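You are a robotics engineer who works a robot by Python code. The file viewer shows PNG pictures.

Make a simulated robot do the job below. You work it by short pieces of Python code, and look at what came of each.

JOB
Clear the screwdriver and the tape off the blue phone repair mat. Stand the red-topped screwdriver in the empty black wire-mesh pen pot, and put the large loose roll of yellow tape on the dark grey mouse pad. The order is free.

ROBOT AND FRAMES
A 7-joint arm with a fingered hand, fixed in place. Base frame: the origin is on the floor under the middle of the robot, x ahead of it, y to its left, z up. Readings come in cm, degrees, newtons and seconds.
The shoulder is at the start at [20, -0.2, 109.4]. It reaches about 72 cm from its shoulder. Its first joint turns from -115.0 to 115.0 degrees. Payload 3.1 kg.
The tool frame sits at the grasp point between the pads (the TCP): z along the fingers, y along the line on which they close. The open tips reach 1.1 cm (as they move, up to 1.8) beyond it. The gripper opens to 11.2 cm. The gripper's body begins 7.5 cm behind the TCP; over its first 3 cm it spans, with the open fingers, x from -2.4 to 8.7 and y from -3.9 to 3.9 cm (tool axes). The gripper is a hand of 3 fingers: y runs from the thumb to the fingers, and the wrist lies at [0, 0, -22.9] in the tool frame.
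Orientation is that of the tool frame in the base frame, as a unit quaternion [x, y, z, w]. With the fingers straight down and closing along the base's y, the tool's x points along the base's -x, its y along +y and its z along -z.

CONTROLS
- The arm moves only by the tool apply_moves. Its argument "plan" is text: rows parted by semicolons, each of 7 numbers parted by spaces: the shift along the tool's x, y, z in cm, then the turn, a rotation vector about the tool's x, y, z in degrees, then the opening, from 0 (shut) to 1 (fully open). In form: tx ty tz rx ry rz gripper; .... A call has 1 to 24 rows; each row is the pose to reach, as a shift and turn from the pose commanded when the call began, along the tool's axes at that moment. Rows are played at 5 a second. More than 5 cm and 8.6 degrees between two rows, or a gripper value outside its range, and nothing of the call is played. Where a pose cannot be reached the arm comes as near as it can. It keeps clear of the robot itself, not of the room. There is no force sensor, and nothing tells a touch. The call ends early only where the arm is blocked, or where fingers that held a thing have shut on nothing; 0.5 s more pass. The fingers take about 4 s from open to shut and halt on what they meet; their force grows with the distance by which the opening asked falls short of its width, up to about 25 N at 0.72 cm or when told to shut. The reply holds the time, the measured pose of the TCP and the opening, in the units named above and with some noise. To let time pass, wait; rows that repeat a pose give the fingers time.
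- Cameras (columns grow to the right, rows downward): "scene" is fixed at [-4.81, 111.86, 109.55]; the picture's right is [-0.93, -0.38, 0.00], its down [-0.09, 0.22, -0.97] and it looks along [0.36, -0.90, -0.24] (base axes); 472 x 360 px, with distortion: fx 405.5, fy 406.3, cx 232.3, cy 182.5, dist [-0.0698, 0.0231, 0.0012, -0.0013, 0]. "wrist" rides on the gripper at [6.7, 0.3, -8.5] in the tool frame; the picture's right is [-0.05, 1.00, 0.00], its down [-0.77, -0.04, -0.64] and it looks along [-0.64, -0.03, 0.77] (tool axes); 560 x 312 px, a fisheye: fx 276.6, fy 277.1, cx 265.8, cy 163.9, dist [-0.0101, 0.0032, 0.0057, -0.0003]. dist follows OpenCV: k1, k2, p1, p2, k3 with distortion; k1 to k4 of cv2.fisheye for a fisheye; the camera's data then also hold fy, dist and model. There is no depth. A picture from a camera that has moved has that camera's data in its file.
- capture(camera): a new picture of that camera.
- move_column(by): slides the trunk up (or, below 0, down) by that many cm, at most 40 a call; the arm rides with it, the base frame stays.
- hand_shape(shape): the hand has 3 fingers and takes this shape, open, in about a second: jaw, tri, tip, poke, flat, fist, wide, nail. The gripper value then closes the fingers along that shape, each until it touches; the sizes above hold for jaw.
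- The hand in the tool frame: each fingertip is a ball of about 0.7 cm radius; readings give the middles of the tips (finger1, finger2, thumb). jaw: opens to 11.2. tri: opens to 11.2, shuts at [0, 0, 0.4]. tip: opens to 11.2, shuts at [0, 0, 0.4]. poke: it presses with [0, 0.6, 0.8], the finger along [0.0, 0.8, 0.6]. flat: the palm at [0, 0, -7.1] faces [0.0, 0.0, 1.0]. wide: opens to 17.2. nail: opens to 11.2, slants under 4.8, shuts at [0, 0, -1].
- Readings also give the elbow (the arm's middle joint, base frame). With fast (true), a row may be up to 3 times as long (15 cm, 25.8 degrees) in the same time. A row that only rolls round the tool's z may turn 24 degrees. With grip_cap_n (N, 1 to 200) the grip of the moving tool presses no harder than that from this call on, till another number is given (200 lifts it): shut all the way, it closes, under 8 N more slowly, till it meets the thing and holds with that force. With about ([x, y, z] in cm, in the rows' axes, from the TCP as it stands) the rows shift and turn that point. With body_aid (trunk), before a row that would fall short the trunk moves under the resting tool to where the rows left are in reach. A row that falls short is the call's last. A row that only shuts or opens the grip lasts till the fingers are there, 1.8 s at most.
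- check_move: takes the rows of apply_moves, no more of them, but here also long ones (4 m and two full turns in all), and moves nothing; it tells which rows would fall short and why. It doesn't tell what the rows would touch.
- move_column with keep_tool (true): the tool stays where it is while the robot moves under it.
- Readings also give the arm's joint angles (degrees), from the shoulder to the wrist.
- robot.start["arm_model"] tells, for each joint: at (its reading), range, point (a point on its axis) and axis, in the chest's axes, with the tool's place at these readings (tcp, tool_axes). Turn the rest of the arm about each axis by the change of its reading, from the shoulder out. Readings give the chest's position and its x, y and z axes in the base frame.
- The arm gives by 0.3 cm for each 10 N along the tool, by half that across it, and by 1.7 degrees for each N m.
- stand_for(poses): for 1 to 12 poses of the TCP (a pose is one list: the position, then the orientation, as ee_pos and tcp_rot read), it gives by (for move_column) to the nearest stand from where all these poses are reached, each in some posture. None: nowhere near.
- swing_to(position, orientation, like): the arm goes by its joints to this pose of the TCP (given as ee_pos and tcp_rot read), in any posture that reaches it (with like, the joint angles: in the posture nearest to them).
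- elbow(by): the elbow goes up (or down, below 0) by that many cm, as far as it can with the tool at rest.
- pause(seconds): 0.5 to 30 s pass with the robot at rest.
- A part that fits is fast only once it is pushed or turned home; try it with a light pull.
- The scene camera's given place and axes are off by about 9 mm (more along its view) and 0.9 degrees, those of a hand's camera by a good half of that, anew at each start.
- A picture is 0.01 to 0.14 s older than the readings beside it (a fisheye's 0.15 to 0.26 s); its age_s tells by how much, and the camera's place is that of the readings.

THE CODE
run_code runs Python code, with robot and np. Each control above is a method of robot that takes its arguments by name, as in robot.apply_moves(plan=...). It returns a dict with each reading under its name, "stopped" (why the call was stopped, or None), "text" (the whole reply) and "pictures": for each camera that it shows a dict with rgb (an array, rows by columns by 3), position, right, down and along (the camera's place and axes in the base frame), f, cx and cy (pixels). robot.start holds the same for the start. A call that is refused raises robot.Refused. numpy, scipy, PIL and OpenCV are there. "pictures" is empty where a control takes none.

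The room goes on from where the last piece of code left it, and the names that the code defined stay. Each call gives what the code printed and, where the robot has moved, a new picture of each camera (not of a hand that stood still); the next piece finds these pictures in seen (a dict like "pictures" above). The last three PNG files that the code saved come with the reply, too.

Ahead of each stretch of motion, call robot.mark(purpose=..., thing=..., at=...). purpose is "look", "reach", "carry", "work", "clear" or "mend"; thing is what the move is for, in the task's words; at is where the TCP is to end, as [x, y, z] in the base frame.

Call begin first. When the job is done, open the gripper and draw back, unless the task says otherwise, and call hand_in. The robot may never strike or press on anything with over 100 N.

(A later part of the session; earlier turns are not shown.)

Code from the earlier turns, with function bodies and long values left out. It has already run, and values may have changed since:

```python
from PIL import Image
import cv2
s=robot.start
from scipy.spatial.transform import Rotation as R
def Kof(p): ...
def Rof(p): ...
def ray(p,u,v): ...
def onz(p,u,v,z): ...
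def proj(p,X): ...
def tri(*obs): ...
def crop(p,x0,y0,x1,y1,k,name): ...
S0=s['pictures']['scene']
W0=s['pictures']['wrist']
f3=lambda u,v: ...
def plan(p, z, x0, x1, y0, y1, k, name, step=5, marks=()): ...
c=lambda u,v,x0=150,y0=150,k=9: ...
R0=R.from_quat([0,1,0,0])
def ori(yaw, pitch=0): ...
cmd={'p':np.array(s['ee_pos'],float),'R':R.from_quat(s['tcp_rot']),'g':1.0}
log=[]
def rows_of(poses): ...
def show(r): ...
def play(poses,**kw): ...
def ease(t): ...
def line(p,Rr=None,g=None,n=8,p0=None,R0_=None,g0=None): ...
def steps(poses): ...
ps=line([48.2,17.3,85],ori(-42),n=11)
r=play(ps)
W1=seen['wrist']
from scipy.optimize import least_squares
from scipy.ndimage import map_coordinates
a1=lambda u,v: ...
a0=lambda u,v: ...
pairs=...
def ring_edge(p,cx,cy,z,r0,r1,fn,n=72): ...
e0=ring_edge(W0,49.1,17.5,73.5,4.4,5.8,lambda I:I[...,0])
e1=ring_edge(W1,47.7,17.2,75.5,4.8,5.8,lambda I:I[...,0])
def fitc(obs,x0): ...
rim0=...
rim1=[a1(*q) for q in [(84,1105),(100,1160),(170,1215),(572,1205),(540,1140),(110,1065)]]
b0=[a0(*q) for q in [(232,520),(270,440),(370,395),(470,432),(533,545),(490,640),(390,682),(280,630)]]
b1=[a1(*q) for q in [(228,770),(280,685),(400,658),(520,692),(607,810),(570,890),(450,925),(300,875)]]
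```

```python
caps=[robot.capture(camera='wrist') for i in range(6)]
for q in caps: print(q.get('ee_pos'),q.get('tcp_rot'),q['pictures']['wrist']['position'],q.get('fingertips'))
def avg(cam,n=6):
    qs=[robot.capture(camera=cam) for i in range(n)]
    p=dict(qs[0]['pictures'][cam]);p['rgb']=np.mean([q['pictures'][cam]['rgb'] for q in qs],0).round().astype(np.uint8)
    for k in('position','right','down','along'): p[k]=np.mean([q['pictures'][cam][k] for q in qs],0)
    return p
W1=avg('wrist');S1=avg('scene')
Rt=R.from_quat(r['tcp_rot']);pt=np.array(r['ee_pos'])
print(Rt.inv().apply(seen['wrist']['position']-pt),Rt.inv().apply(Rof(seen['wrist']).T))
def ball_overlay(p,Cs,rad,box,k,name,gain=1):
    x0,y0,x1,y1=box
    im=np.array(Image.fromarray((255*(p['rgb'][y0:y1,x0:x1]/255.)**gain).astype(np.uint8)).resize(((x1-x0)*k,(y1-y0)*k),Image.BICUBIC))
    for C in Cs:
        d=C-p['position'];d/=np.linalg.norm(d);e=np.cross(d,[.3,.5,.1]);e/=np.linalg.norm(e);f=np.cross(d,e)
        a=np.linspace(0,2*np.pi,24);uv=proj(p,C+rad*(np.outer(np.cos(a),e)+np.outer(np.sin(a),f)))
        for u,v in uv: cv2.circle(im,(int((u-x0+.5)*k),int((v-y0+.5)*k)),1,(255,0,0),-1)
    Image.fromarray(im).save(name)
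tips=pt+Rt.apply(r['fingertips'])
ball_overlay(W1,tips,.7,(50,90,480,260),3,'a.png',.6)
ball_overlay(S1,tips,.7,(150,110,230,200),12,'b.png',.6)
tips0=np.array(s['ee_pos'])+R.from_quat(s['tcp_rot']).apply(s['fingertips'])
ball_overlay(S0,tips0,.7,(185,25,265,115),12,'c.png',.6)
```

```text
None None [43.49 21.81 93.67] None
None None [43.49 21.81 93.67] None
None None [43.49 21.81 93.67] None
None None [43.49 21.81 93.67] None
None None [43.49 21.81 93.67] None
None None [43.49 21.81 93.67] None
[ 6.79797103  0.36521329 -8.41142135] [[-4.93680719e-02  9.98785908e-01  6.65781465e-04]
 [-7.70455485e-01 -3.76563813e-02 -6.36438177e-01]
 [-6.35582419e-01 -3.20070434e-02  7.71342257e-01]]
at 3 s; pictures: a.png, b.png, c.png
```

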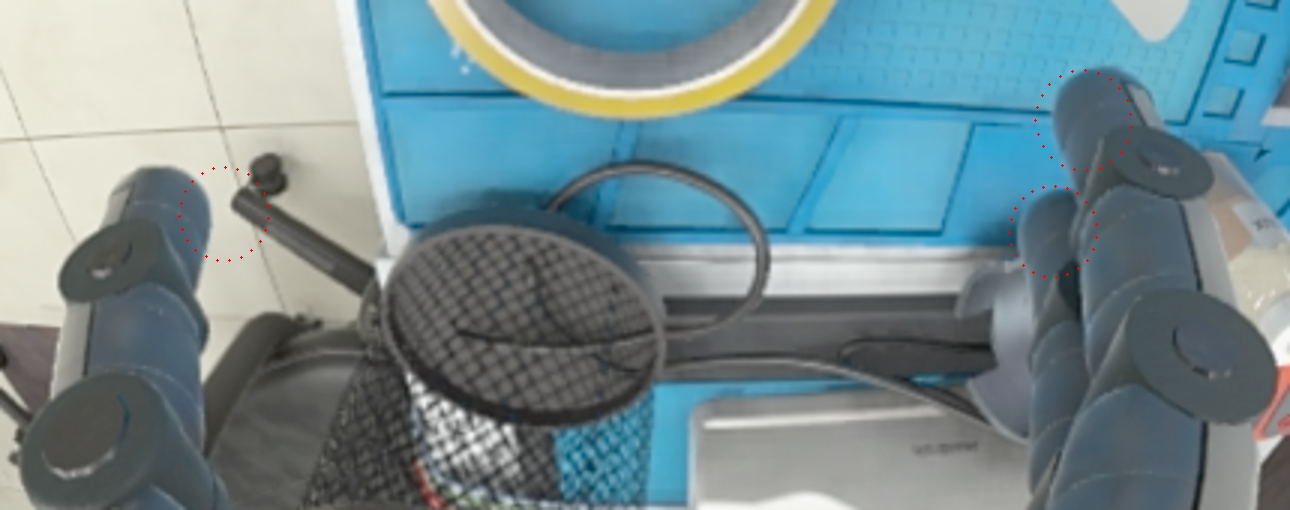

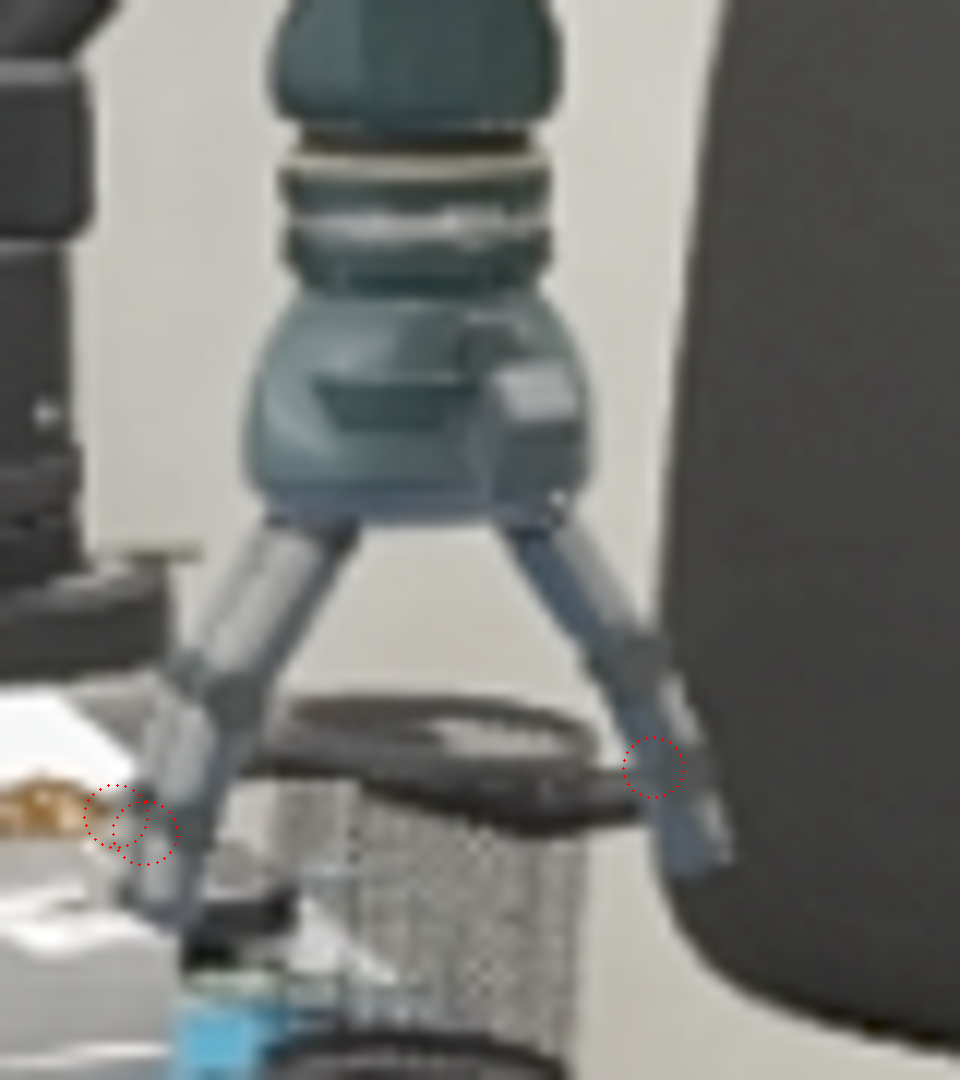

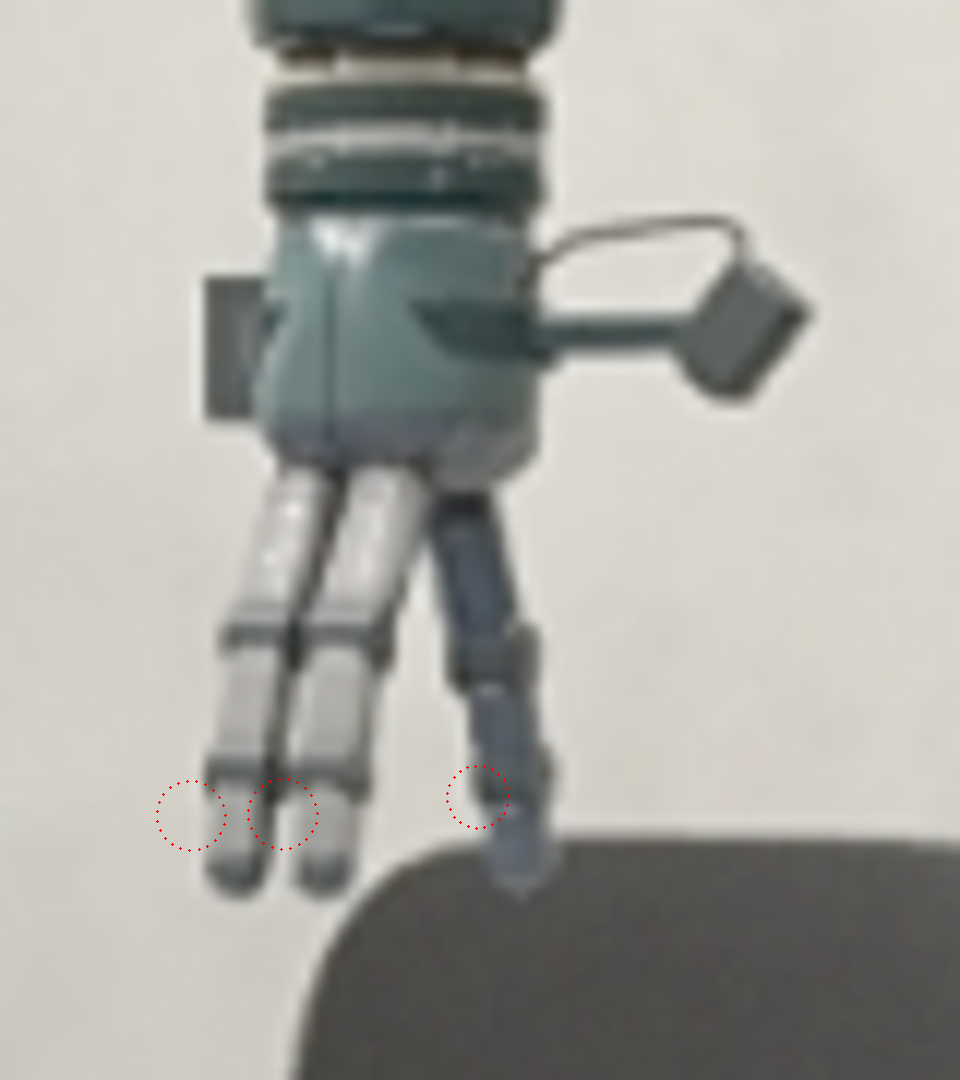

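```python
def fix(p,d):
    q=dict(p);M=Rof(p);q['position']=np.array(p['position'])+M@d[:3];M2=M@R.from_rotvec(d[3:6],degrees=True).as_matrix()
    q['right'],q['down'],q['along']=M2.T;return q
def rect(p,z,x0,x1,y0,y1,k):
    xs=x1-np.arange(int((x1-x0)*k))/k;ys=y1-np.arange(int((y1-y0)*k))/k
    Y,X=np.meshgrid(ys,xs);uv=proj(p,np.stack([X.ravel(),Y.ravel(),np.full(X.size,z)],1)).astype(np.float32).reshape(*X.shape,2)
    return cv2.remap(p['rgb'],uv[...,0],uv[...,1],cv2.INTER_CUBIC)
def match(pa,pb,X,h=1.2,sr=1.2,k=20):
    A=rect(pa,X[2],X[0]-h,X[0]+h,X[1]-h,X[1]+h,k);B=rect(pb,X[2],X[0]-h-sr,X[0]+h+sr,X[1]-h-sr,X[1]+h+sr,k)
    m=cv2.matchTemplate(B,A,cv2.TM_CCOEFF_NORMED);_,mx,_,l=cv2.minMaxLoc(m)
    Xb=np.array([X[0]+sr-l[1]/k,X[1]+sr-l[0]/k,X[2]]);return proj(pa,X)[0],proj(pb,Xb)[0],mx
views={'W0':W0,'W1':W1,'S':S0}
known=[('W1',tips[i],c(*q,50,90,3),1.5) for i,q in enumerate([(1102,120),(1062,238),(160,217)])]
known+=[('S',tips[i],c(*q,150,110,12),.7) for i,q in enumerate([(170,898),(143,882),(695,848)])]
known+=[('S',tips0[i],c(*q,185,25,12),.7) for i,q in enumerate([(325,862),(240,862),(518,858)])]
def bundle(views,known,tracks,verbose=True):
    wn=[k for k in views if k!='S']
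    def cams(x):
        o={'S':fix(views['S'],x[6:12])}
        for i,k in enumerate(wn):
            o[k]=fix(fix(views[k],x[13+6*i:19+6*i]),x[:6])
        return o
    n0=13+6*len(wn)
    X0=[tri(*[(views[k],*uv) for k,uv in t['o'].items()])[0] for t in tracks]
    def f(x):
        C=cams(x);res=[x[:6]/[.4,.4,.8,.5,.5,.5],x[6:12]/[.8,.8,1.5,.9,.9,.9],x[13:n0]/np.tile([.07]*3+[.1]*3,len(wn))]
        for k,X,uv,sg in known: res.append((proj(C[k],X)[0]-uv)/sg)
        for i,t in enumerate(tracks):
            X=x[n0+3*i:n0+3*i+3]
            for k,uv in t['o'].items(): res.append((proj(C[k],X)[0]-uv)/t.get('s',.5))
            if 'h' in t: res.append([(X[2]-x[12]-t['h'])/t.get('hs',.12)])
        return np.concatenate(res)
    x0=np.concatenate([np.zeros(12),[75],np.zeros(6*len(wn)),np.ravel(X0)])
    o=least_squares(f,x0,loss='soft_l1',f_scale=2);sd=np.sqrt(np.diag(np.linalg.inv(o.jac.T@o.jac)))
    print('wrist',o.x[:6].round(2),sd[:6].round(2),'\nscene',o.x[6:12].round(2),'\nmat z',o.x[12].round(2),sd[12].round(2),'rms',np.sqrt(np.mean(o.fun**2)).round(2))
    C=cams(o.x)
    if verbose:
        for i,t in enumerate(tracks):
            X=o.x[n0+3*i:n0+3*i+3];print(t.get('n'),X.round(2),[np.linalg.norm(proj(C[k],X)[0]-uv).round(1).item() for k,uv in t['o'].items()])
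        print([(proj(C[k],X)[0]-uv).round(1).tolist() for k,X,uv,sg in known])
    return o.x,C
man=[dict(n='tape',o={'S':c(322,548),'W0':a0(782,308)},s=.7),dict(n='spud',o={'S':c(192,652),'W0':a0(1033,317),'W1':a1(905,3)},s=1),
 dict(n='pot',o={'S':c(328,185),'W0':a0(316,708)},s=1),dict(n='green',o={'S':c(340,715),'W0':a0(1218,70)},s=.7),
 dict(n='bottle',o={'S':f3(351,565),'W0':f3(998,550)},s=1.5),dict(n='screw',o={'S':c(125,986),'W0':f3(1358,70)},s=.6,h=.1)]
dW=np.array([0,0,.8,0,0,0.]);zm=75
for it in range(2):
    A,B=fix(W1,dW),fix(W0,dW);tr=[]
    for q in [(1255,355),(231,485),(1015,526),(250,662),(555,520),(845,520),(780,670),(975,670),(1240,150),(335,440)]:
        X=onz(A,*a1(*q),zm);ua,ub,m=match(A,B,X,h=1.0 if q!=(335,440) else .5)
        if m>.7: tr.append(dict(n=str(q)+'%.2f'%m,o={'W1':ua,'W0':ub},h=.4 if q==(1240,150) else .1))
    for q in [(484,22),(478,47),(463,101),(453,125)]:
        X=onz(A,*q,zm);ua,ub,m=match(A,B,X,h=1.2)
        if m>.7: tr.append(dict(n=str(q)+'%.2f'%m,o={'W1':ua,'W0':ub},h=.2))
    x,C=bundle(views,known,man+tr,it==1);dW=x[:6];dS=x[6:12];zm=x[12]
tr01=tr
print('tape',fitc([(C['W0'],e0),(C['W1'],e1)],[47,17,77,4.5]))
print('rim',fitc([(C['W0'],rim0),(C['W1'],rim1)],[53,6,85,4.2]))
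print('base',fitc([(C['W0'],b0),(C['W1'],b1)],[53,6,76,4.2]))
```

```text
wrist [ 0.33 -0.07  1.12  0.3   0.34 -0.15] [0.13 0.1  0.1  0.23 0.29 0.25] 
scene [-0.51 -0.54  2.41  0.62 -0.21 -0.5 ] 
mat z 75.57 0.15 rms 1.16
wrist [ 0.33 -0.06  1.12  0.33  0.38 -0.14] [0.13 0.1  0.1  0.23 0.29 0.25] 
scene [-0.49 -0.54  2.41  0.62 -0.22 -0.51] 
mat z 75.59 0.15 rms 1.38
tape [47.71 17.7  76.99] [0.7, 0.4]
spud [48.62 24.19 75.64] [0.2, 1.3, 0.4]
pot [53.2   6.96 85.57] [0.7, 0.3]
green [41.52 28.37 76.19] [0.0, 0.0]
bottle [64.71 24.45 82.85] [1.2, 0.7]
screw [38.28 44.44 75.58] [0.4, 0.2]
(1255, 355)0.94 [57.92 25.93 75.69] [0.2, 0.4]
(231, 485)0.96 [46.82  9.98 75.5 ] [0.4, 0.8]
(250, 662)0.87 [49.56  6.72 75.51] [0.4, 0.8]
(555, 520)0.93 [51.5  13.9  75.88] [0.6, 2.9]
(780, 670)0.92 [57.33 14.54 75.75] [0.7, 2.5]
(975, 670)0.88 [60.38 17.47 75.64] [0.2, 0.4]
(1240, 150)0.95 [54.   27.5  75.99] [0.2, 0.4]
(335, 440)0.91 [47.57 12.62 76.33] [0.8, 5.1]
(484, 22)0.76 [55.9  32.45 75.79] [0.1, 0.2]
(478, 47)0.88 [57.35 31.04 75.78] [0.0, 0.1]
(453, 125)0.70 [62.38 26.12 75.75] [0.2, 0.5]
[[-1.2, -0.9], [0.3, 0.6], [-0.2, 0.6], [-0.3, 0.3], [-0.5, 0.1], [-0.7, -0.8], [0.2, 0.3], [-0.5, 0.4], [0.6, -0.6]]
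tape (array([47.85, 17.68, 77.01,  4.53]), np.float64(0.029))
rim (array([53.28,  6.84, 85.58,  4.11]), np.float64(0.092))
base (array([53.88,  7.22, 76.98,  4.06]), np.float64(0.157))
at 3 s; pictures: none, as the robot has not moved
```

```python
W1r=W1
cmd['p']=np.array(r['ee_pos'],float)
ps=line([47.85,17.68,76.85],n=7)
r=play(ps+[(ps[-1][0],ps[-1][1],0.0)],grip_cap_n=10)
```

```text
{'stopped': None, 'clock': 7.1, 'ee_pos': [47.81, 18.04, 76.62], 'tcp_rot': [0.358, 0.934, 0.002, 0.001], 'gripper_width': 8.27, 'fingertips': [[1.05, 4.7, 0.55], [-0.99, 4.72, 0.5], [-0.02, -5.01, 0.42]], 'joint angles': [-6.9, -23.1, 59.6, 103.1, 0.0, 16.9, -18.0], 'elbow': [38.88, 12.86, 120.36], 'chest position': [0.11, 0.23, 111.41]}
err [-0.04  0.36 -0.23] [ 0.17 -0.19  0.06]
at 7 s; pictures: scene, wrist
```

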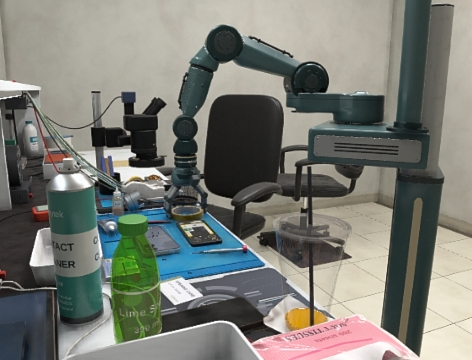

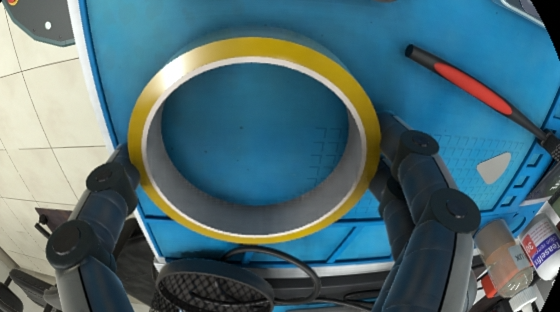

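```python
W2=avg('wrist');S2=avg('scene');r2=r
Rt=R.from_quat(r['tcp_rot']);pt=np.array(r['ee_pos'])
print(Rt.inv().apply(W2['position']-pt))
views['W2']=W2
A,B=fix(W2,dW),fix(W1,dW);tr12=[]
for q,h,hh in [((493,166),.05,1.3),((411,51),.25,.6),((437,66),.45,.6),((512,112),.45,.6),((141,217),.1,.5),((158,268),.1,.5)]:
    X=onz(A,*q,zm+h);ua,ub,m=match(A,B,X,h=hh,sr=.8)
    tr12.append(dict(n=str(q)+'%.2f'%m,o={'W2':ua,'W1':ub},h=h,hs=.2,s=1))
tr01=[t for t in tr01 if not t['n'].startswith(('(335','(555','(780'))]
x,C=bundle(views,known,man+tr01+tr12[:5]);dW=x[:6];dS=x[6:12];zm=x[12]
e2=ring_edge(C['W2'],47.8,17.9,77.2,4.1,5.0,lambda I:I[...,0])
print('tape',fitc([(C['W0'],e0),(C['W1'],e1)],[47,17,77,4.5]))
for z in (77,77.2,77.4):
  for p,e in ((C['W0'],e0),(C['W1'],e1),(C['W2'],e2)):
    P=np.array([onz(p,u,v,z)[:2] for u,v in e]);o=least_squares(lambda x:np.hypot(*(P-x[:2]).T)-x[2],[47,17,4.5],loss='soft_l1',f_scale=.05);print(z,o.x.round(2))
crop(W2,0,0,560,312,2,'a.png')
plan(fix(S2,dS),75.4,-5,45,25,80,20,'b.png')
Sc=fix(S2,dS)
print('cup base',onz(Sc,*f3(918,960),76),'bottle',onz(Sc,*f3(414,1010),75.2),'can',onz(Sc,*f3(246,945),75.2))
for z in (88,90,92,94,96,98): print(z,onz(Sc,*f3(937,682),z).round(1),onz(Sc,*f3(1057,690),z).round(1),onz(Sc,*f3(927,500),z).round(1))
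```

```text
[ 6.59662374  0.15695206 -8.58226201]
wrist [ 0.18 -0.07  1.12  0.24  0.7  -0.14] [0.11 0.08 0.09 0.2  0.27 0.24] 
scene [-0.6  -0.07  1.98  0.82 -0.16 -0.38] 
mat z 75.3 0.12 rms 0.81
tape [47.81 17.76 76.94] [0.5, 0.2]
spud [48.64 24.22 75.57] [0.1, 1.0, 0.4]
pot [53.27  7.02 85.61] [0.5, 0.2]
green [41.6  28.47 76.08] [0.2, 0.1]
bottle [64.8  24.56 82.88] [1.1, 0.6]
screw [38.31 44.67 75.38] [0.1, 0.1]
(1255, 355)0.94 [58.19 26.08 75.41] [0.1, 0.1]
(231, 485)0.96 [46.89  9.94 75.39] [0.1, 0.1]
(250, 662)0.87 [49.66  6.68 75.4 ] [0.0, 0.0]
(975, 670)0.88 [60.65 17.49 75.43] [0.1, 0.3]
(1240, 150)0.95 [54.19 27.66 75.7 ] [0.0, 0.1]
(484, 22)0.76 [56.11 32.73 75.5 ] [0.1, 0.3]
(478, 47)0.88 [57.61 31.3  75.49] [0.1, 0.2]
(453, 125)0.70 [62.74 26.29 75.49] [0.1, 0.2]
(493, 166)0.95 [58.11 26.15 75.28] [0.3, 0.3]
(411, 51)0.23 [47.88 24.06 76.81] [1.0, 1.8]
(437, 66)0.83 [50.38 25.27 74.89] [1.4, 2.2]
(512, 112)0.98 [54.3 27.7 75.9] [0.6, 0.7]
(141, 217)0.90 [46.74  9.65 75.36] [0.3, 0.4]
[[-0.9, -0.9], [0.4, 0.4], [0.1, 0.4], [-0.0, 0.1], [-0.2, 0.0], [-0.7, -1.0], [0.2, 0.4], [-0.5, 0.5], [0.5, -0.5]]
tape (array([47.85, 17.73, 77.2 ,  4.5 ]), np.float64(0.019))
77 [47.93 17.75  4.53]
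77 [47.9  17.67  4.54]
77 [47.74 17.57  4.55]
77.2 [47.86 17.73  4.5 ]
77.2 [47.86 17.72  4.49]
77.2 [47.63 17.7   4.42]
77.4 [47.78 17.71  4.48]
77.4 [47.81 17.77  4.43]
77.4 [47.51 17.83  4.3 ]
cup base [ 6.48685871 56.63689303 76.        ] bottle [27.68226838 68.80685502 75.2       ] can [38.920609   67.57994497 75.2       ]
88 [ 7.7 49.5 88. ] [ 1.6 48.3 88. ] [18.9 -1.5 88. ]
90 [ 6.6 55.2 90. ] [ 1.1 54.1 90. ] [16.8  9.1 90. ]
92 [ 5.6 61.  92. ] [ 0.7 60.  92. ] [14.7 19.6 92. ]
94 [ 4.5 66.7 94. ] [ 0.2 65.9 94. ] [12.6 30.2 94. ]
96 [ 3.4 72.5 96. ] [-0.3 71.7 96. ] [10.4 40.8 96. ]
98 [ 2.4 78.2 98. ] [-0.8 77.6 98. ] [ 8.3 51.4 98. ]
at 7 s; pictures: a.png, b.png
```

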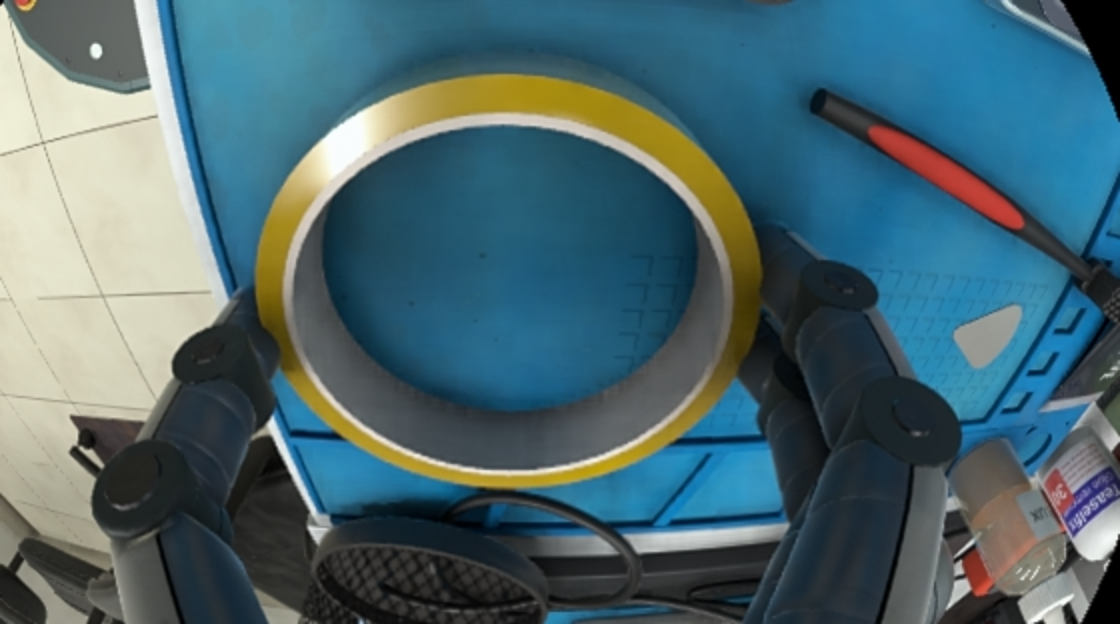

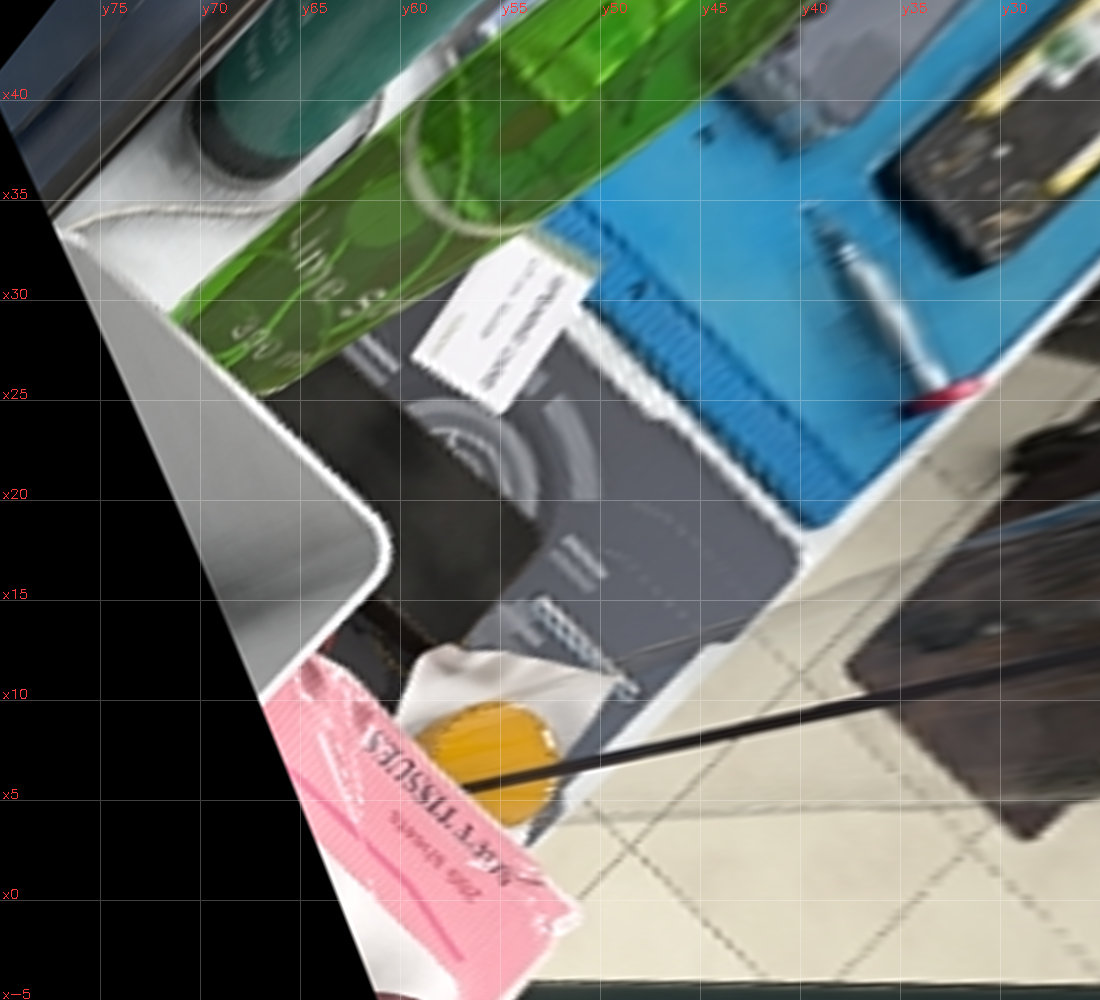

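```python
def tcp_by_cam(p,Rt): return np.array(p['position'])-Rt.apply([6.68,.3,-8.48])
print(tcp_by_cam(W2,Rt),tcp_by_cam(W1,Rt),tcp_by_cam(W0,R.from_quat(s['tcp_rot'])))
cmd['p']=(tcp_by_cam(W2,Rt)+cmd['p'])/2
def bez(ctrl,Rr=None,g=None,n=16,r0=0.,r1=1.,g0=0.,g1=1.,rfun=None,tf=None):
    from math import comb
    P=np.array([cmd['p']]+[np.array(q,float) for q in ctrl]);m=len(P)-1
    u=np.linspace(0,1,400);B=sum(comb(m,i)*np.outer((1-u)**(m-i)*u**i,P[i]) for i in range(m+1))
    L=np.r_[0,np.cumsum(np.linalg.norm(np.diff(B,axis=0),axis=1))];L/=L[-1]
    Ra=cmd['R'];Rr=Ra if Rr is None else Rr;g=cmd['g'] if g is None else g;rv=(Ra.inv()*Rr).as_rotvec();out=[]
    for i in range(1,n+1):
        t=i/n;e=(tf or ease)(t);p=np.array([np.interp(e,L,B[:,j]) for j in range(3)])
        tr_=np.clip((t-r0)/(r1-r0),0,1);er=.6*ease(tr_)+.4*tr_
        out.append((p,rfun(er) if rfun else Ra*R.from_rotvec(rv*er),cmd['g']+(g-cmd['g'])*np.clip((t-g0)/(g1-g0),0,1)))
    return out
p=cmd['p']
ps=bez([p+[0,0,12],[40,25,88],[18.5,46.5,85]],ori(40),n=20,r0=.15)
print(steps(ps));print(np.array([q[0] for q in ps]).round(1))
ck=robot.check_move(plan=rows_of(ps+[([17.8,48,76.6],ori(40),0)]))['text'];print(ck)
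if 'every row is in reach' in ck:
    robot.mark(purpose='carry',thing='large loose roll of yellow tape',at=[17.8,48,76.7])
    r=play(ps)
```

```text
[47.77606667 17.87756404 76.72166081] [48.28606667 17.14756404 85.19166081] [ 39.77361331  14.08334361 107.67665639]
(np.float64(3.51), np.float64(6.27))
[[47.8 17.8 77.1]
 [47.8 17.8 78.1]
 [47.6 17.9 79.6]
 [47.2 18.4 81.6]
 [46.2 19.3 83.6]
 [44.6 20.8 85.2]
 [42.5 22.9 86.2]
 [40.1 25.1 86.7]
 [37.7 27.5 86.9]
 [35.1 30.  86.9]
 [32.6 32.5 86.7]
 [30.2 34.9 86.5]
 [27.8 37.2 86.2]
 [25.7 39.4 86. ]
 [23.7 41.3 85.7]
 [21.9 43.1 85.5]
 [20.5 44.5 85.3]
 [19.4 45.6 85.1]
 [18.7 46.3 85. ]
 [18.5 46.5 85. ]]
every row is in reach
fingertips at the last pose, as now bent (base frame): [[14.0, 51.0, 75.9], [15.6, 52.3, 75.9], [21.0, 44.2, 76.0]]
{'stopped': None, 'clock': 12.2, 'ee_pos': [18.47, 46.62, 84.84], 'tcp_rot': [-0.34, 0.94, -0.001, 0.0], 'gripper_width': 8.14, 'fingertips': [[1.0, 4.65, 0.36], [-0.99, 4.72, 0.5], [-0.02, -5.01, 0.42]], 'joint angles': [-43.0, -43.5, 50.0, 92.6, 0.1, 37.3, -43.4], 'elbow': [17.64, 29.45, 123.83], 'chest position': [-0.05, 0.42, 111.25]}
err [-0.03  0.12 -0.16] [-0.11 -0.04 -0.23]
at 12 s; pictures: scene, wrist
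```

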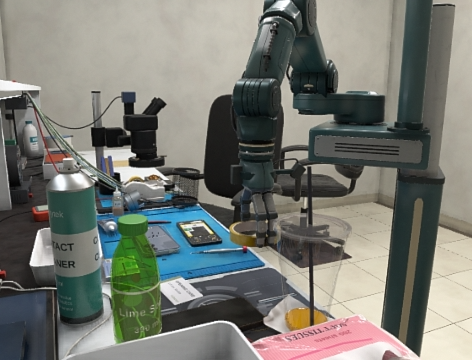

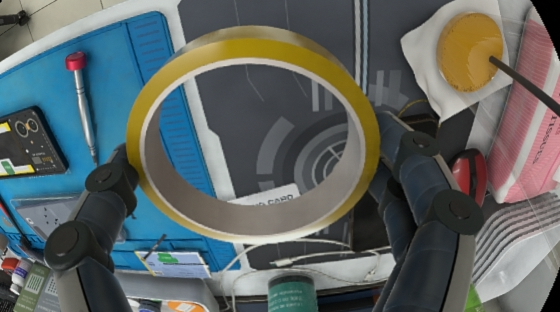

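```python
W3=avg('wrist');S3=avg('scene');r3=r
Rt=R.from_quat(r['tcp_rot']);print(tcp_by_cam(W3,Rt))
crop(W3,0,0,560,312,3,'a.png')
plan(fix(W3,dW),75.3,5,45,25,70,24,'b.png',marks=[(17.8,48,4.5)])
crop(S3,210,170,330,270,9,'c.png')
```

```text
[18.48203337 46.49673126 84.95603539]
at 12 s; pictures: a.png, b.png, c.png
```

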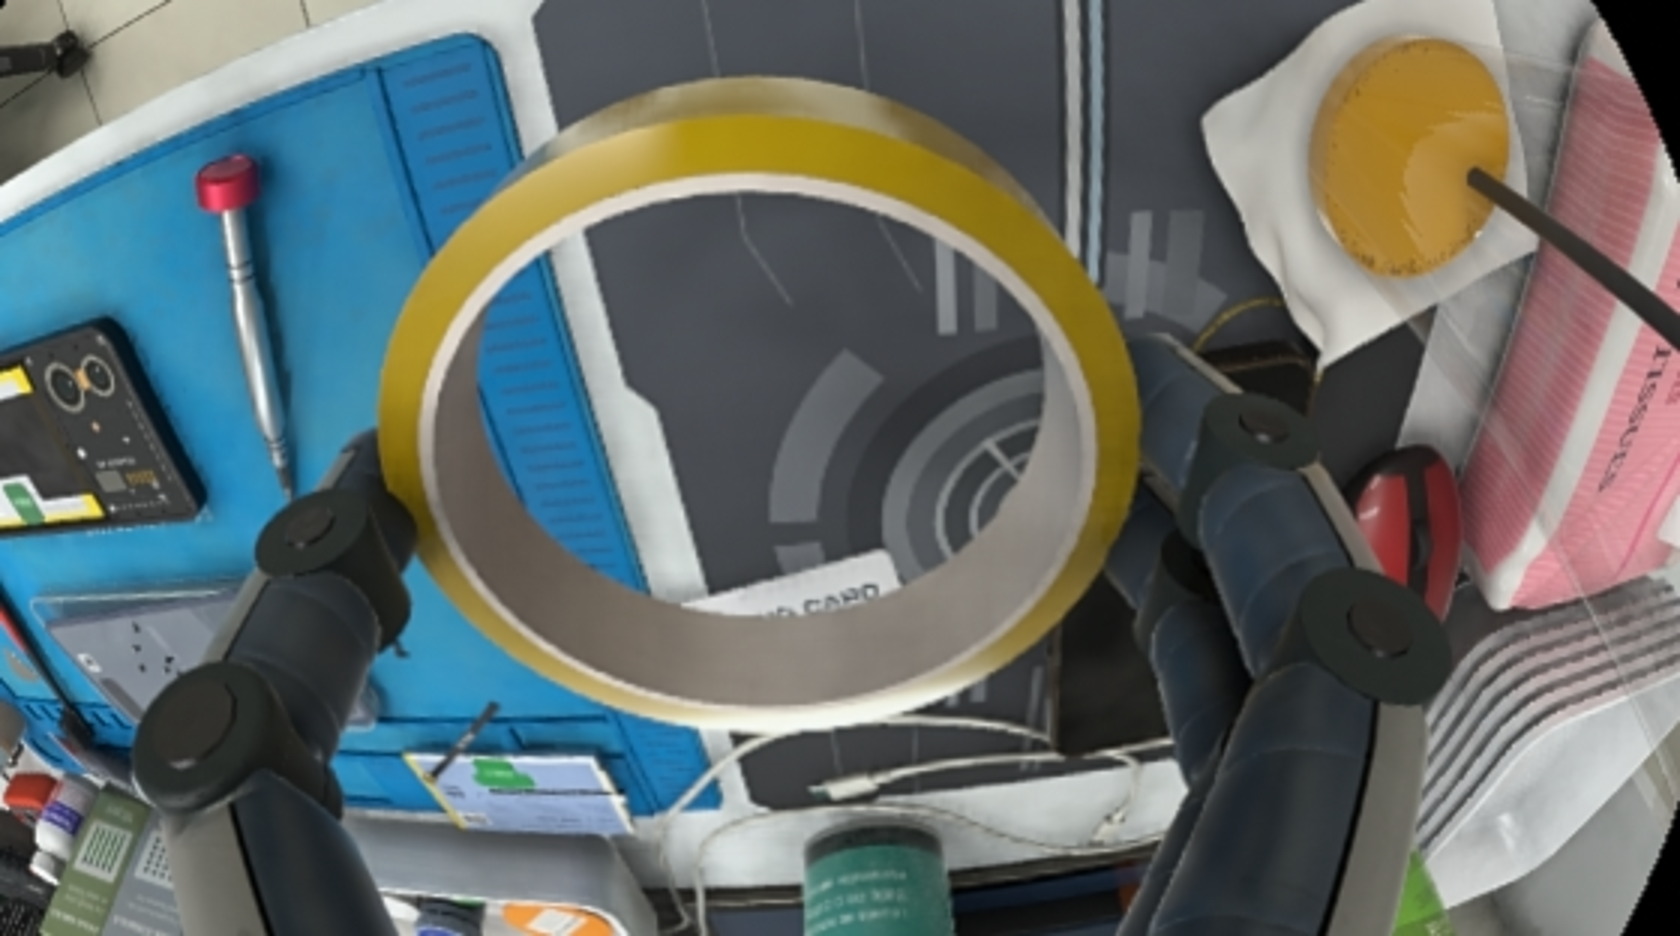

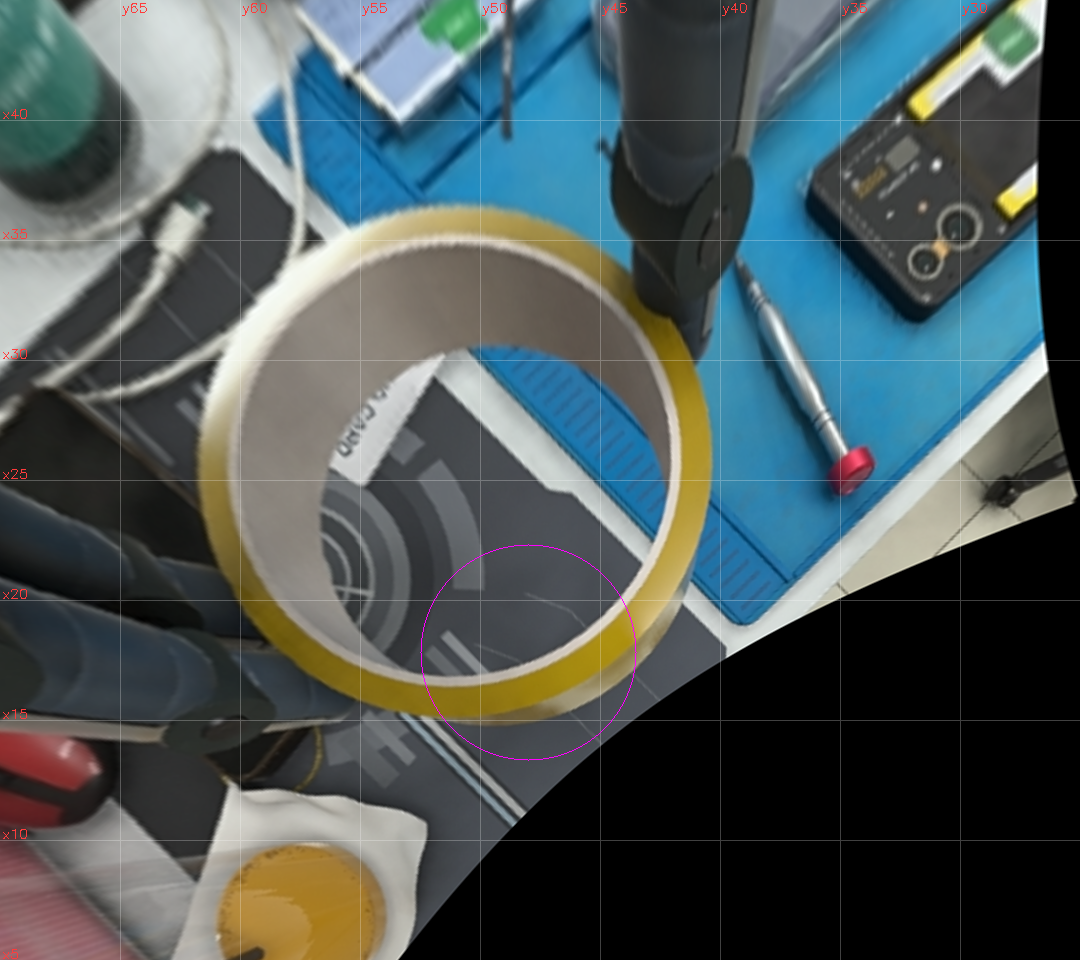

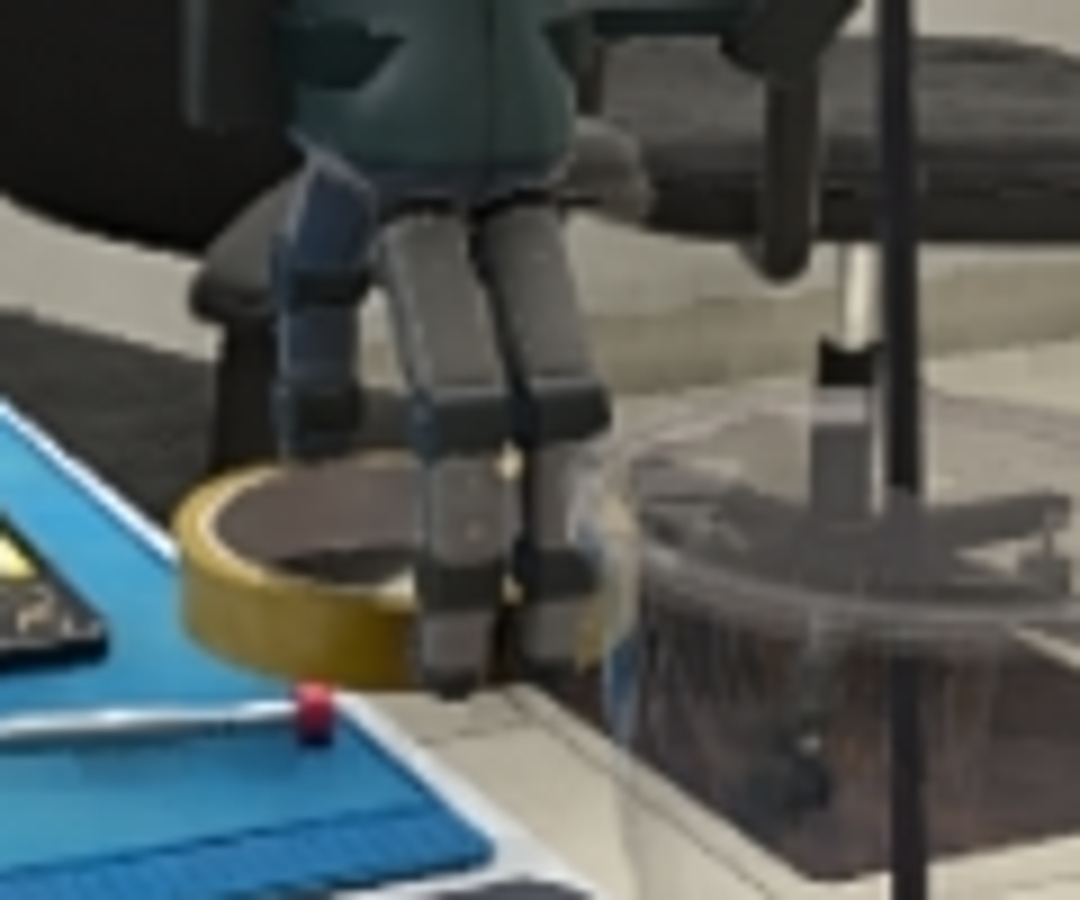

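```python
P3=fix(W3,dW)
pts=[f3(*q) for q in [(378,430),(410,300),(500,193),(620,132),(760,112),(900,138),(1030,218),(1115,320),(1141,430),(1110,560),(1000,670),(760,732),(560,688),(440,590)]]
def f(x):
    n=np.array([x[3],x[4],1]);n/=np.linalg.norm(n);o=[]
    for u,v in pts:
        a,d=ray(P3,u,v);X=a+d*((x[:3]-a)@n)/(d@n);o.append(np.linalg.norm(X-x[:3])-4.45)
    return o
o=least_squares(f,[18.5,46.5,85.5,0,0]);print(o.x.round(3),np.round(o.fun,2))
tp=tcp_by_cam(W3,Rt);nrm=np.array([*o.x[3:],1]);nrm/=np.linalg.norm(nrm)
print('in tool',Rt.inv().apply(o.x[:3]-tp),Rt.inv().apply(nrm),np.degrees(np.arccos(nrm[2])))
```

```text
[1.8651e+01 4.6373e+01 8.5426e+01 1.1000e-02 8.0000e-03] [-0.01 -0.03  0.    0.02  0.03  0.01 -0.05 -0.01 -0.01  0.03  0.01 -0.05
  0.05 -0.01]
in tool [-0.05011678 -0.20395683 -0.469423  ] [-0.01246561 -0.0025105  -0.99991915] 0.7540999208263894
at 12 s; pictures: none, as the robot has not moved
```

```python
robot.mark(purpose='carry',thing='large loose roll of yellow tape',at=[17.9,48.5,76.7])
r=play(line([17.9,48.5,76.7],n=8))
W4=avg('wrist');S4=avg('scene');r4=r
print(tcp_by_cam(W4,R.from_quat(r['tcp_rot'])))
crop(W4,0,0,560,312,3,'a.png');crop(S4,190,220,330,330,8,'b.png')
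```

```text
{'stopped': None, 'clock': 14.3, 'ee_pos': [17.92, 48.63, 76.43], 'tcp_rot': [-0.34, 0.94, 0.0, 0.001], 'gripper_width': 8.18, 'fingertips': [[1.0, 4.65, 0.36], [-1.1, 4.73, 0.39], [-0.02, -5.01, 0.42]], 'joint angles': [-47.8, -38.5, 68.0, 80.1, 0.1, 31.7, -43.6], 'elbow': [16.73, 33.26, 116.88], 'chest position': [-0.09, 0.41, 111.25]}
err [ 0.02  0.13 -0.27] [ 0.04 -0.11 -0.23]
[17.72220414 48.66845682 76.51278958]
at 14 s; pictures: scene, wrist, a.png, b.png
```

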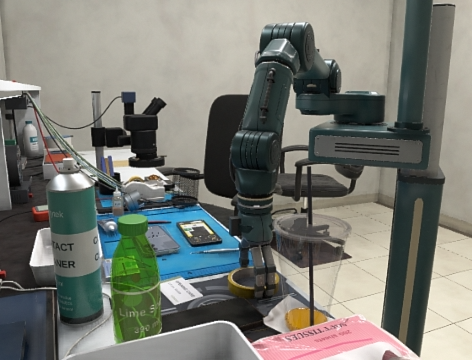

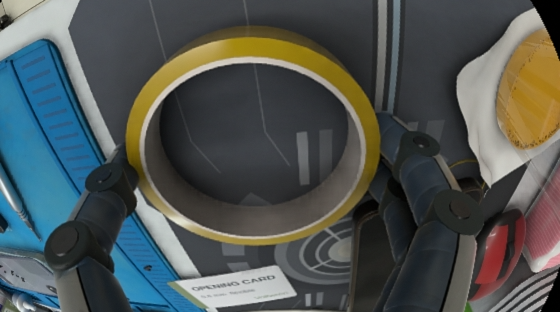

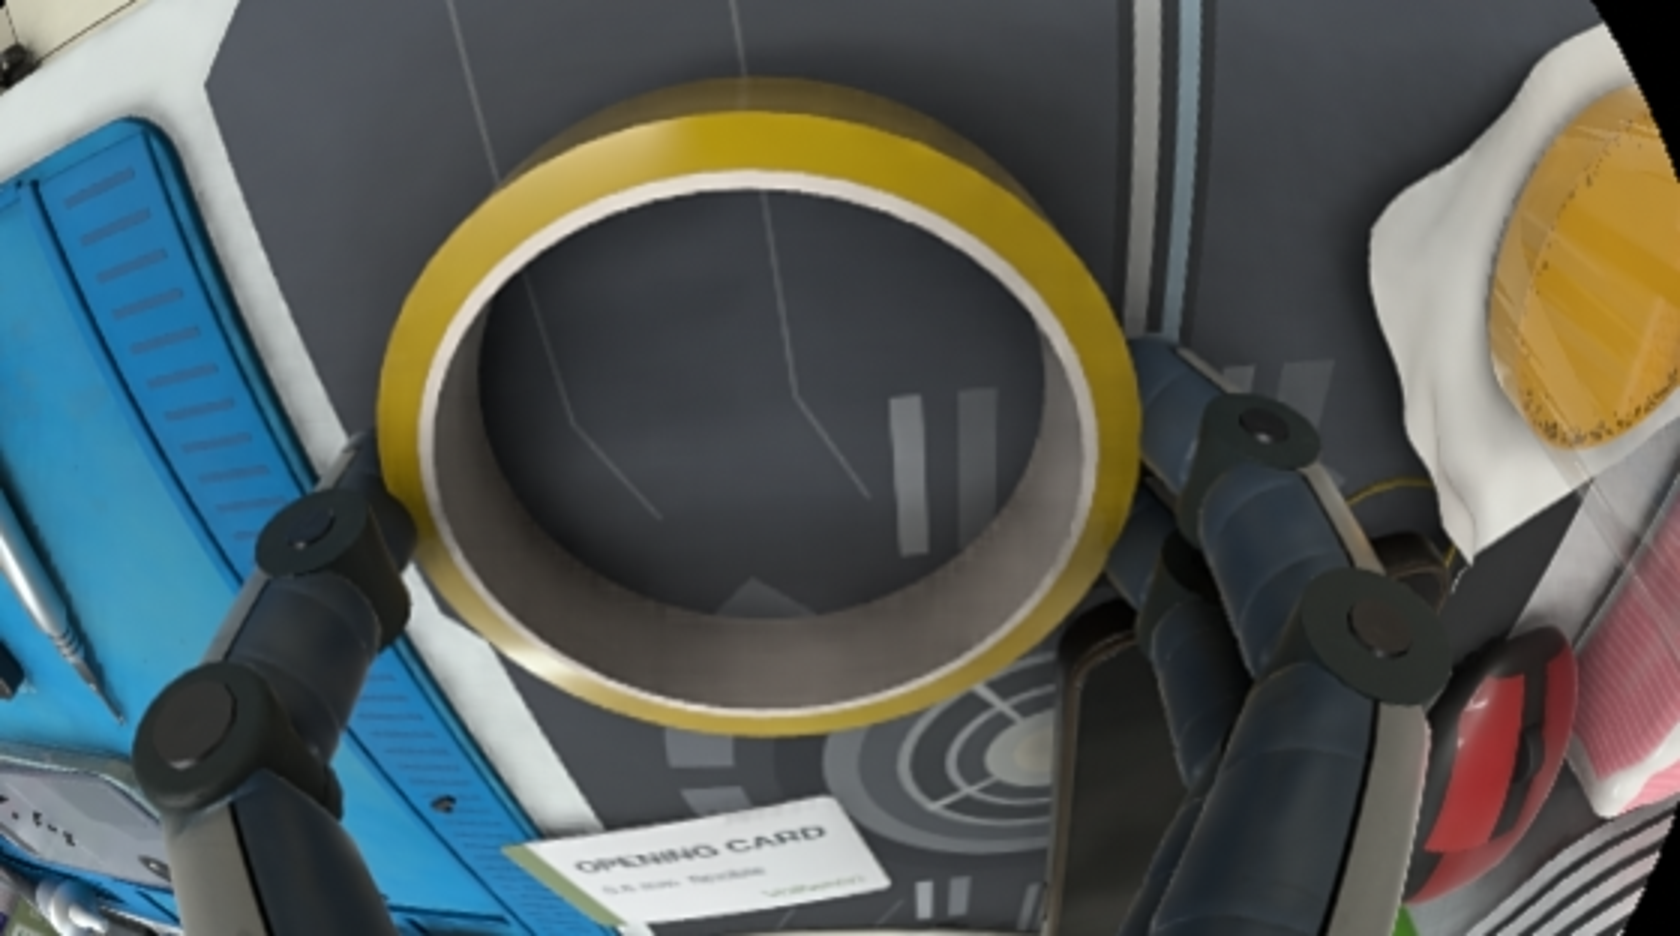

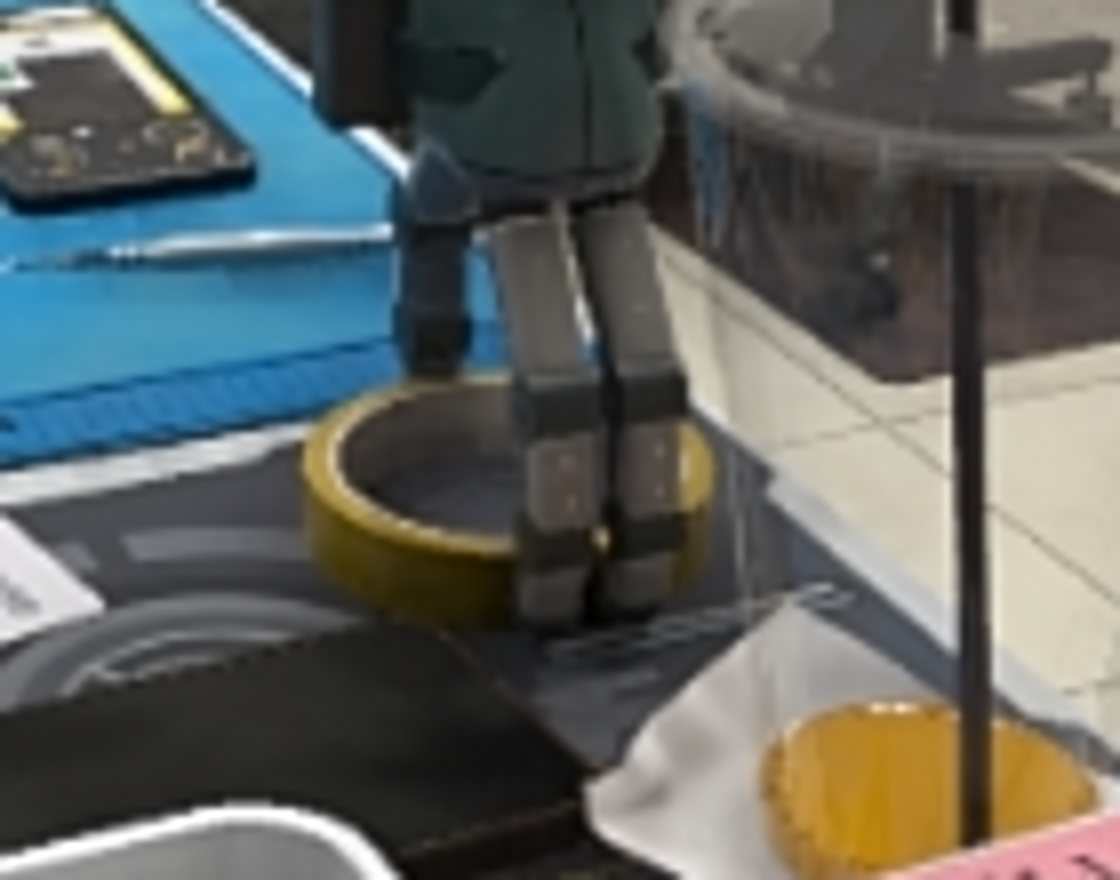

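```python
views['W3']=W3;views['W4']=W4
A,B=fix(W4,dW),fix(W3,dW);tr34=[]
for q,h,hh in [((914,553),None,.7),((752,585),None,.4),((206,84),None,.5),((35,182),.1,.5),((835,799),None,.35),((1016,722),None,.4),((1325,365),None,.5),((660,518),None,.6),((443,803),.1,.6),((135,120),.1,.6)]:
    X=onz(A,*f3(*q),zm);ua,ub,m=match(A,B,X,h=hh,sr=.6)
    t=dict(n=str(q)+'%.2f'%m,o={'W4':ua,'W3':ub},s=.6)
    if h is not None: t['h']=h
    if m>.75: tr34.append(t)
man[5]['o']['W3']=f3(399,650);man[5]['o']['W4']=f3(443,803);man[3]['o']['W3']=f3(22,501)
cb=lambda u,v:c(u,v,140,235,6)
man2=[dict(n='card',o={'S':cb(378,364),'W3':f3(887,549),'W4':f3(835,796)},s=.7),dict(n='card2',o={'S':cb(212,420),'W4':f3(891,886)},s=.7),
 dict(n='sd tip',o={'S':c(365,930),'W4':f3(122,722)},s=.7),dict(n='sd cap',o={'S':c(854,889),'W3':f3(227,183)},s=.6),
 dict(n='sd rings',o={'S':c(503,914),'W3':f3(275,446),'W4':f3(66,640)},s=.7)]
tr12g=[tr12[i] for i in (0,3,4)]
x,C=bundle(views,known,man+man2+tr01+tr12g+tr34);dW=x[:6];dS=x[6:12];zm=x[12]
print(x[13:43].reshape(-1,6).round(2))
print('rim',fitc([(C['W0'],rim0),(C['W1'],rim1)],[53,6,85,4.2]))
print('base',fitc([(C['W0'],b0),(C['W1'],b1)],[53,6,76,4.2]))
plan(C['W3'],75.85,21,38,28,44,60,'a.png',step=1)
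plan(C['W4'],75.6,21,38,28,44,60,'b.png',step=1)
```

```text
wrist [ 0.23 -0.08  1.09  0.21  0.52  0.03] [0.1  0.08 0.09 0.18 0.22 0.14] 
scene [-0.98 -0.4   1.74  0.62  0.05 -0.31] 
mat z 75.23 0.11 rms 6.81
tape [47.84 17.76 76.87] [0.5, 0.3]
spud [48.68 24.24 75.52] [0.2, 0.9, 0.4]
pot [53.28  6.97 85.53] [0.4, 0.2]
green [41.66 28.54 76.04] [0.2, 0.1, 0.1]
bottle [64.89 24.52 82.84] [1.0, 0.6]
screw [38.44 44.89 75.18] [1.2, 0.0, 1.7, 58.4]
card [24.49 54.97 75.42] [0.3, 0.6, 0.4]
card2 [27.45 59.3  75.38] [0.6, 0.3]
sd tip [34.75 40.13 75.7 ] [0.7, 0.3]
sd cap [24.4  35.15 76.34] [0.0, 0.0]
sd rings [31.81 38.55 75.78] [0.5, 0.6, 0.3]
(1255, 355)0.94 [58.28 26.07 75.33] [0.1, 0.1]
(231, 485)0.96 [46.87  9.92 75.33] [0.1, 0.1]
(250, 662)0.87 [49.63  6.64 75.35] [0.1, 0.1]
(975, 670)0.88 [60.72 17.43 75.36] [0.1, 0.3]
(1240, 150)0.95 [54.28 27.68 75.63] [0.0, 0.1]
(484, 22)0.76 [56.22 32.75 75.43] [0.2, 0.4]
(478, 47)0.88 [57.72 31.31 75.42] [0.1, 0.2]
(453, 125)0.70 [62.85 26.26 75.42] [0.1, 0.2]
(493, 166)0.95 [58.19 26.14 75.23] [0.2, 0.2]
(512, 112)0.98 [54.38 27.7  75.86] [0.6, 0.7]
(141, 217)0.90 [46.72  9.63 75.33] [0.3, 0.4]
(914, 553)0.84 [18.41 51.52 75.37] [0.1, 0.1]
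(752, 585)0.93 [20.45 50.05 75.3 ] [0.1, 0.1]
(206, 84)0.87 [17.85 39.94 75.31] [0.8, 2.5]
(35, 182)0.96 [20.44 37.41 75.49] [0.4, 0.5]
(835, 799)0.99 [24.52 55.01 75.49] [0.0, 0.0]
(1016, 722)0.82 [20.47 56.14 75.4 ] [0.1, 0.1]
(1325, 365)0.98 [12.19 54.07 75.28] [0.3, 0.5]
(135, 120)0.95 [18.87 38.88 75.23] [0.2, 0.3]
[[-1.3, -1.1], [0.2, 0.2], [0.3, 1.1], [0.1, 0.0], [-0.1, -0.1], [-0.7, -1.2], [0.3, 0.4], [-0.4, 0.5], [0.3, -0.6]]
[[ 0.01 -0.01 -0.02  0.03  0.03 -0.02]
 [ 0.07  0.02  0.03 -0.01  0.06  0.01]
 [-0.06 -0.01  0.03 -0.   -0.04  0.  ]
 [ 0.12 -0.05  0.01  0.07  0.11  0.04]
 [-0.13  0.05 -0.05 -0.09 -0.14 -0.03]]
rim (array([53.31,  6.85, 85.6 ,  4.11]), np.float64(0.109))
base (array([53.85,  7.29, 77.07,  4.05]), np.float64(0.145))
at 14 s; pictures: a.png, b.png
```

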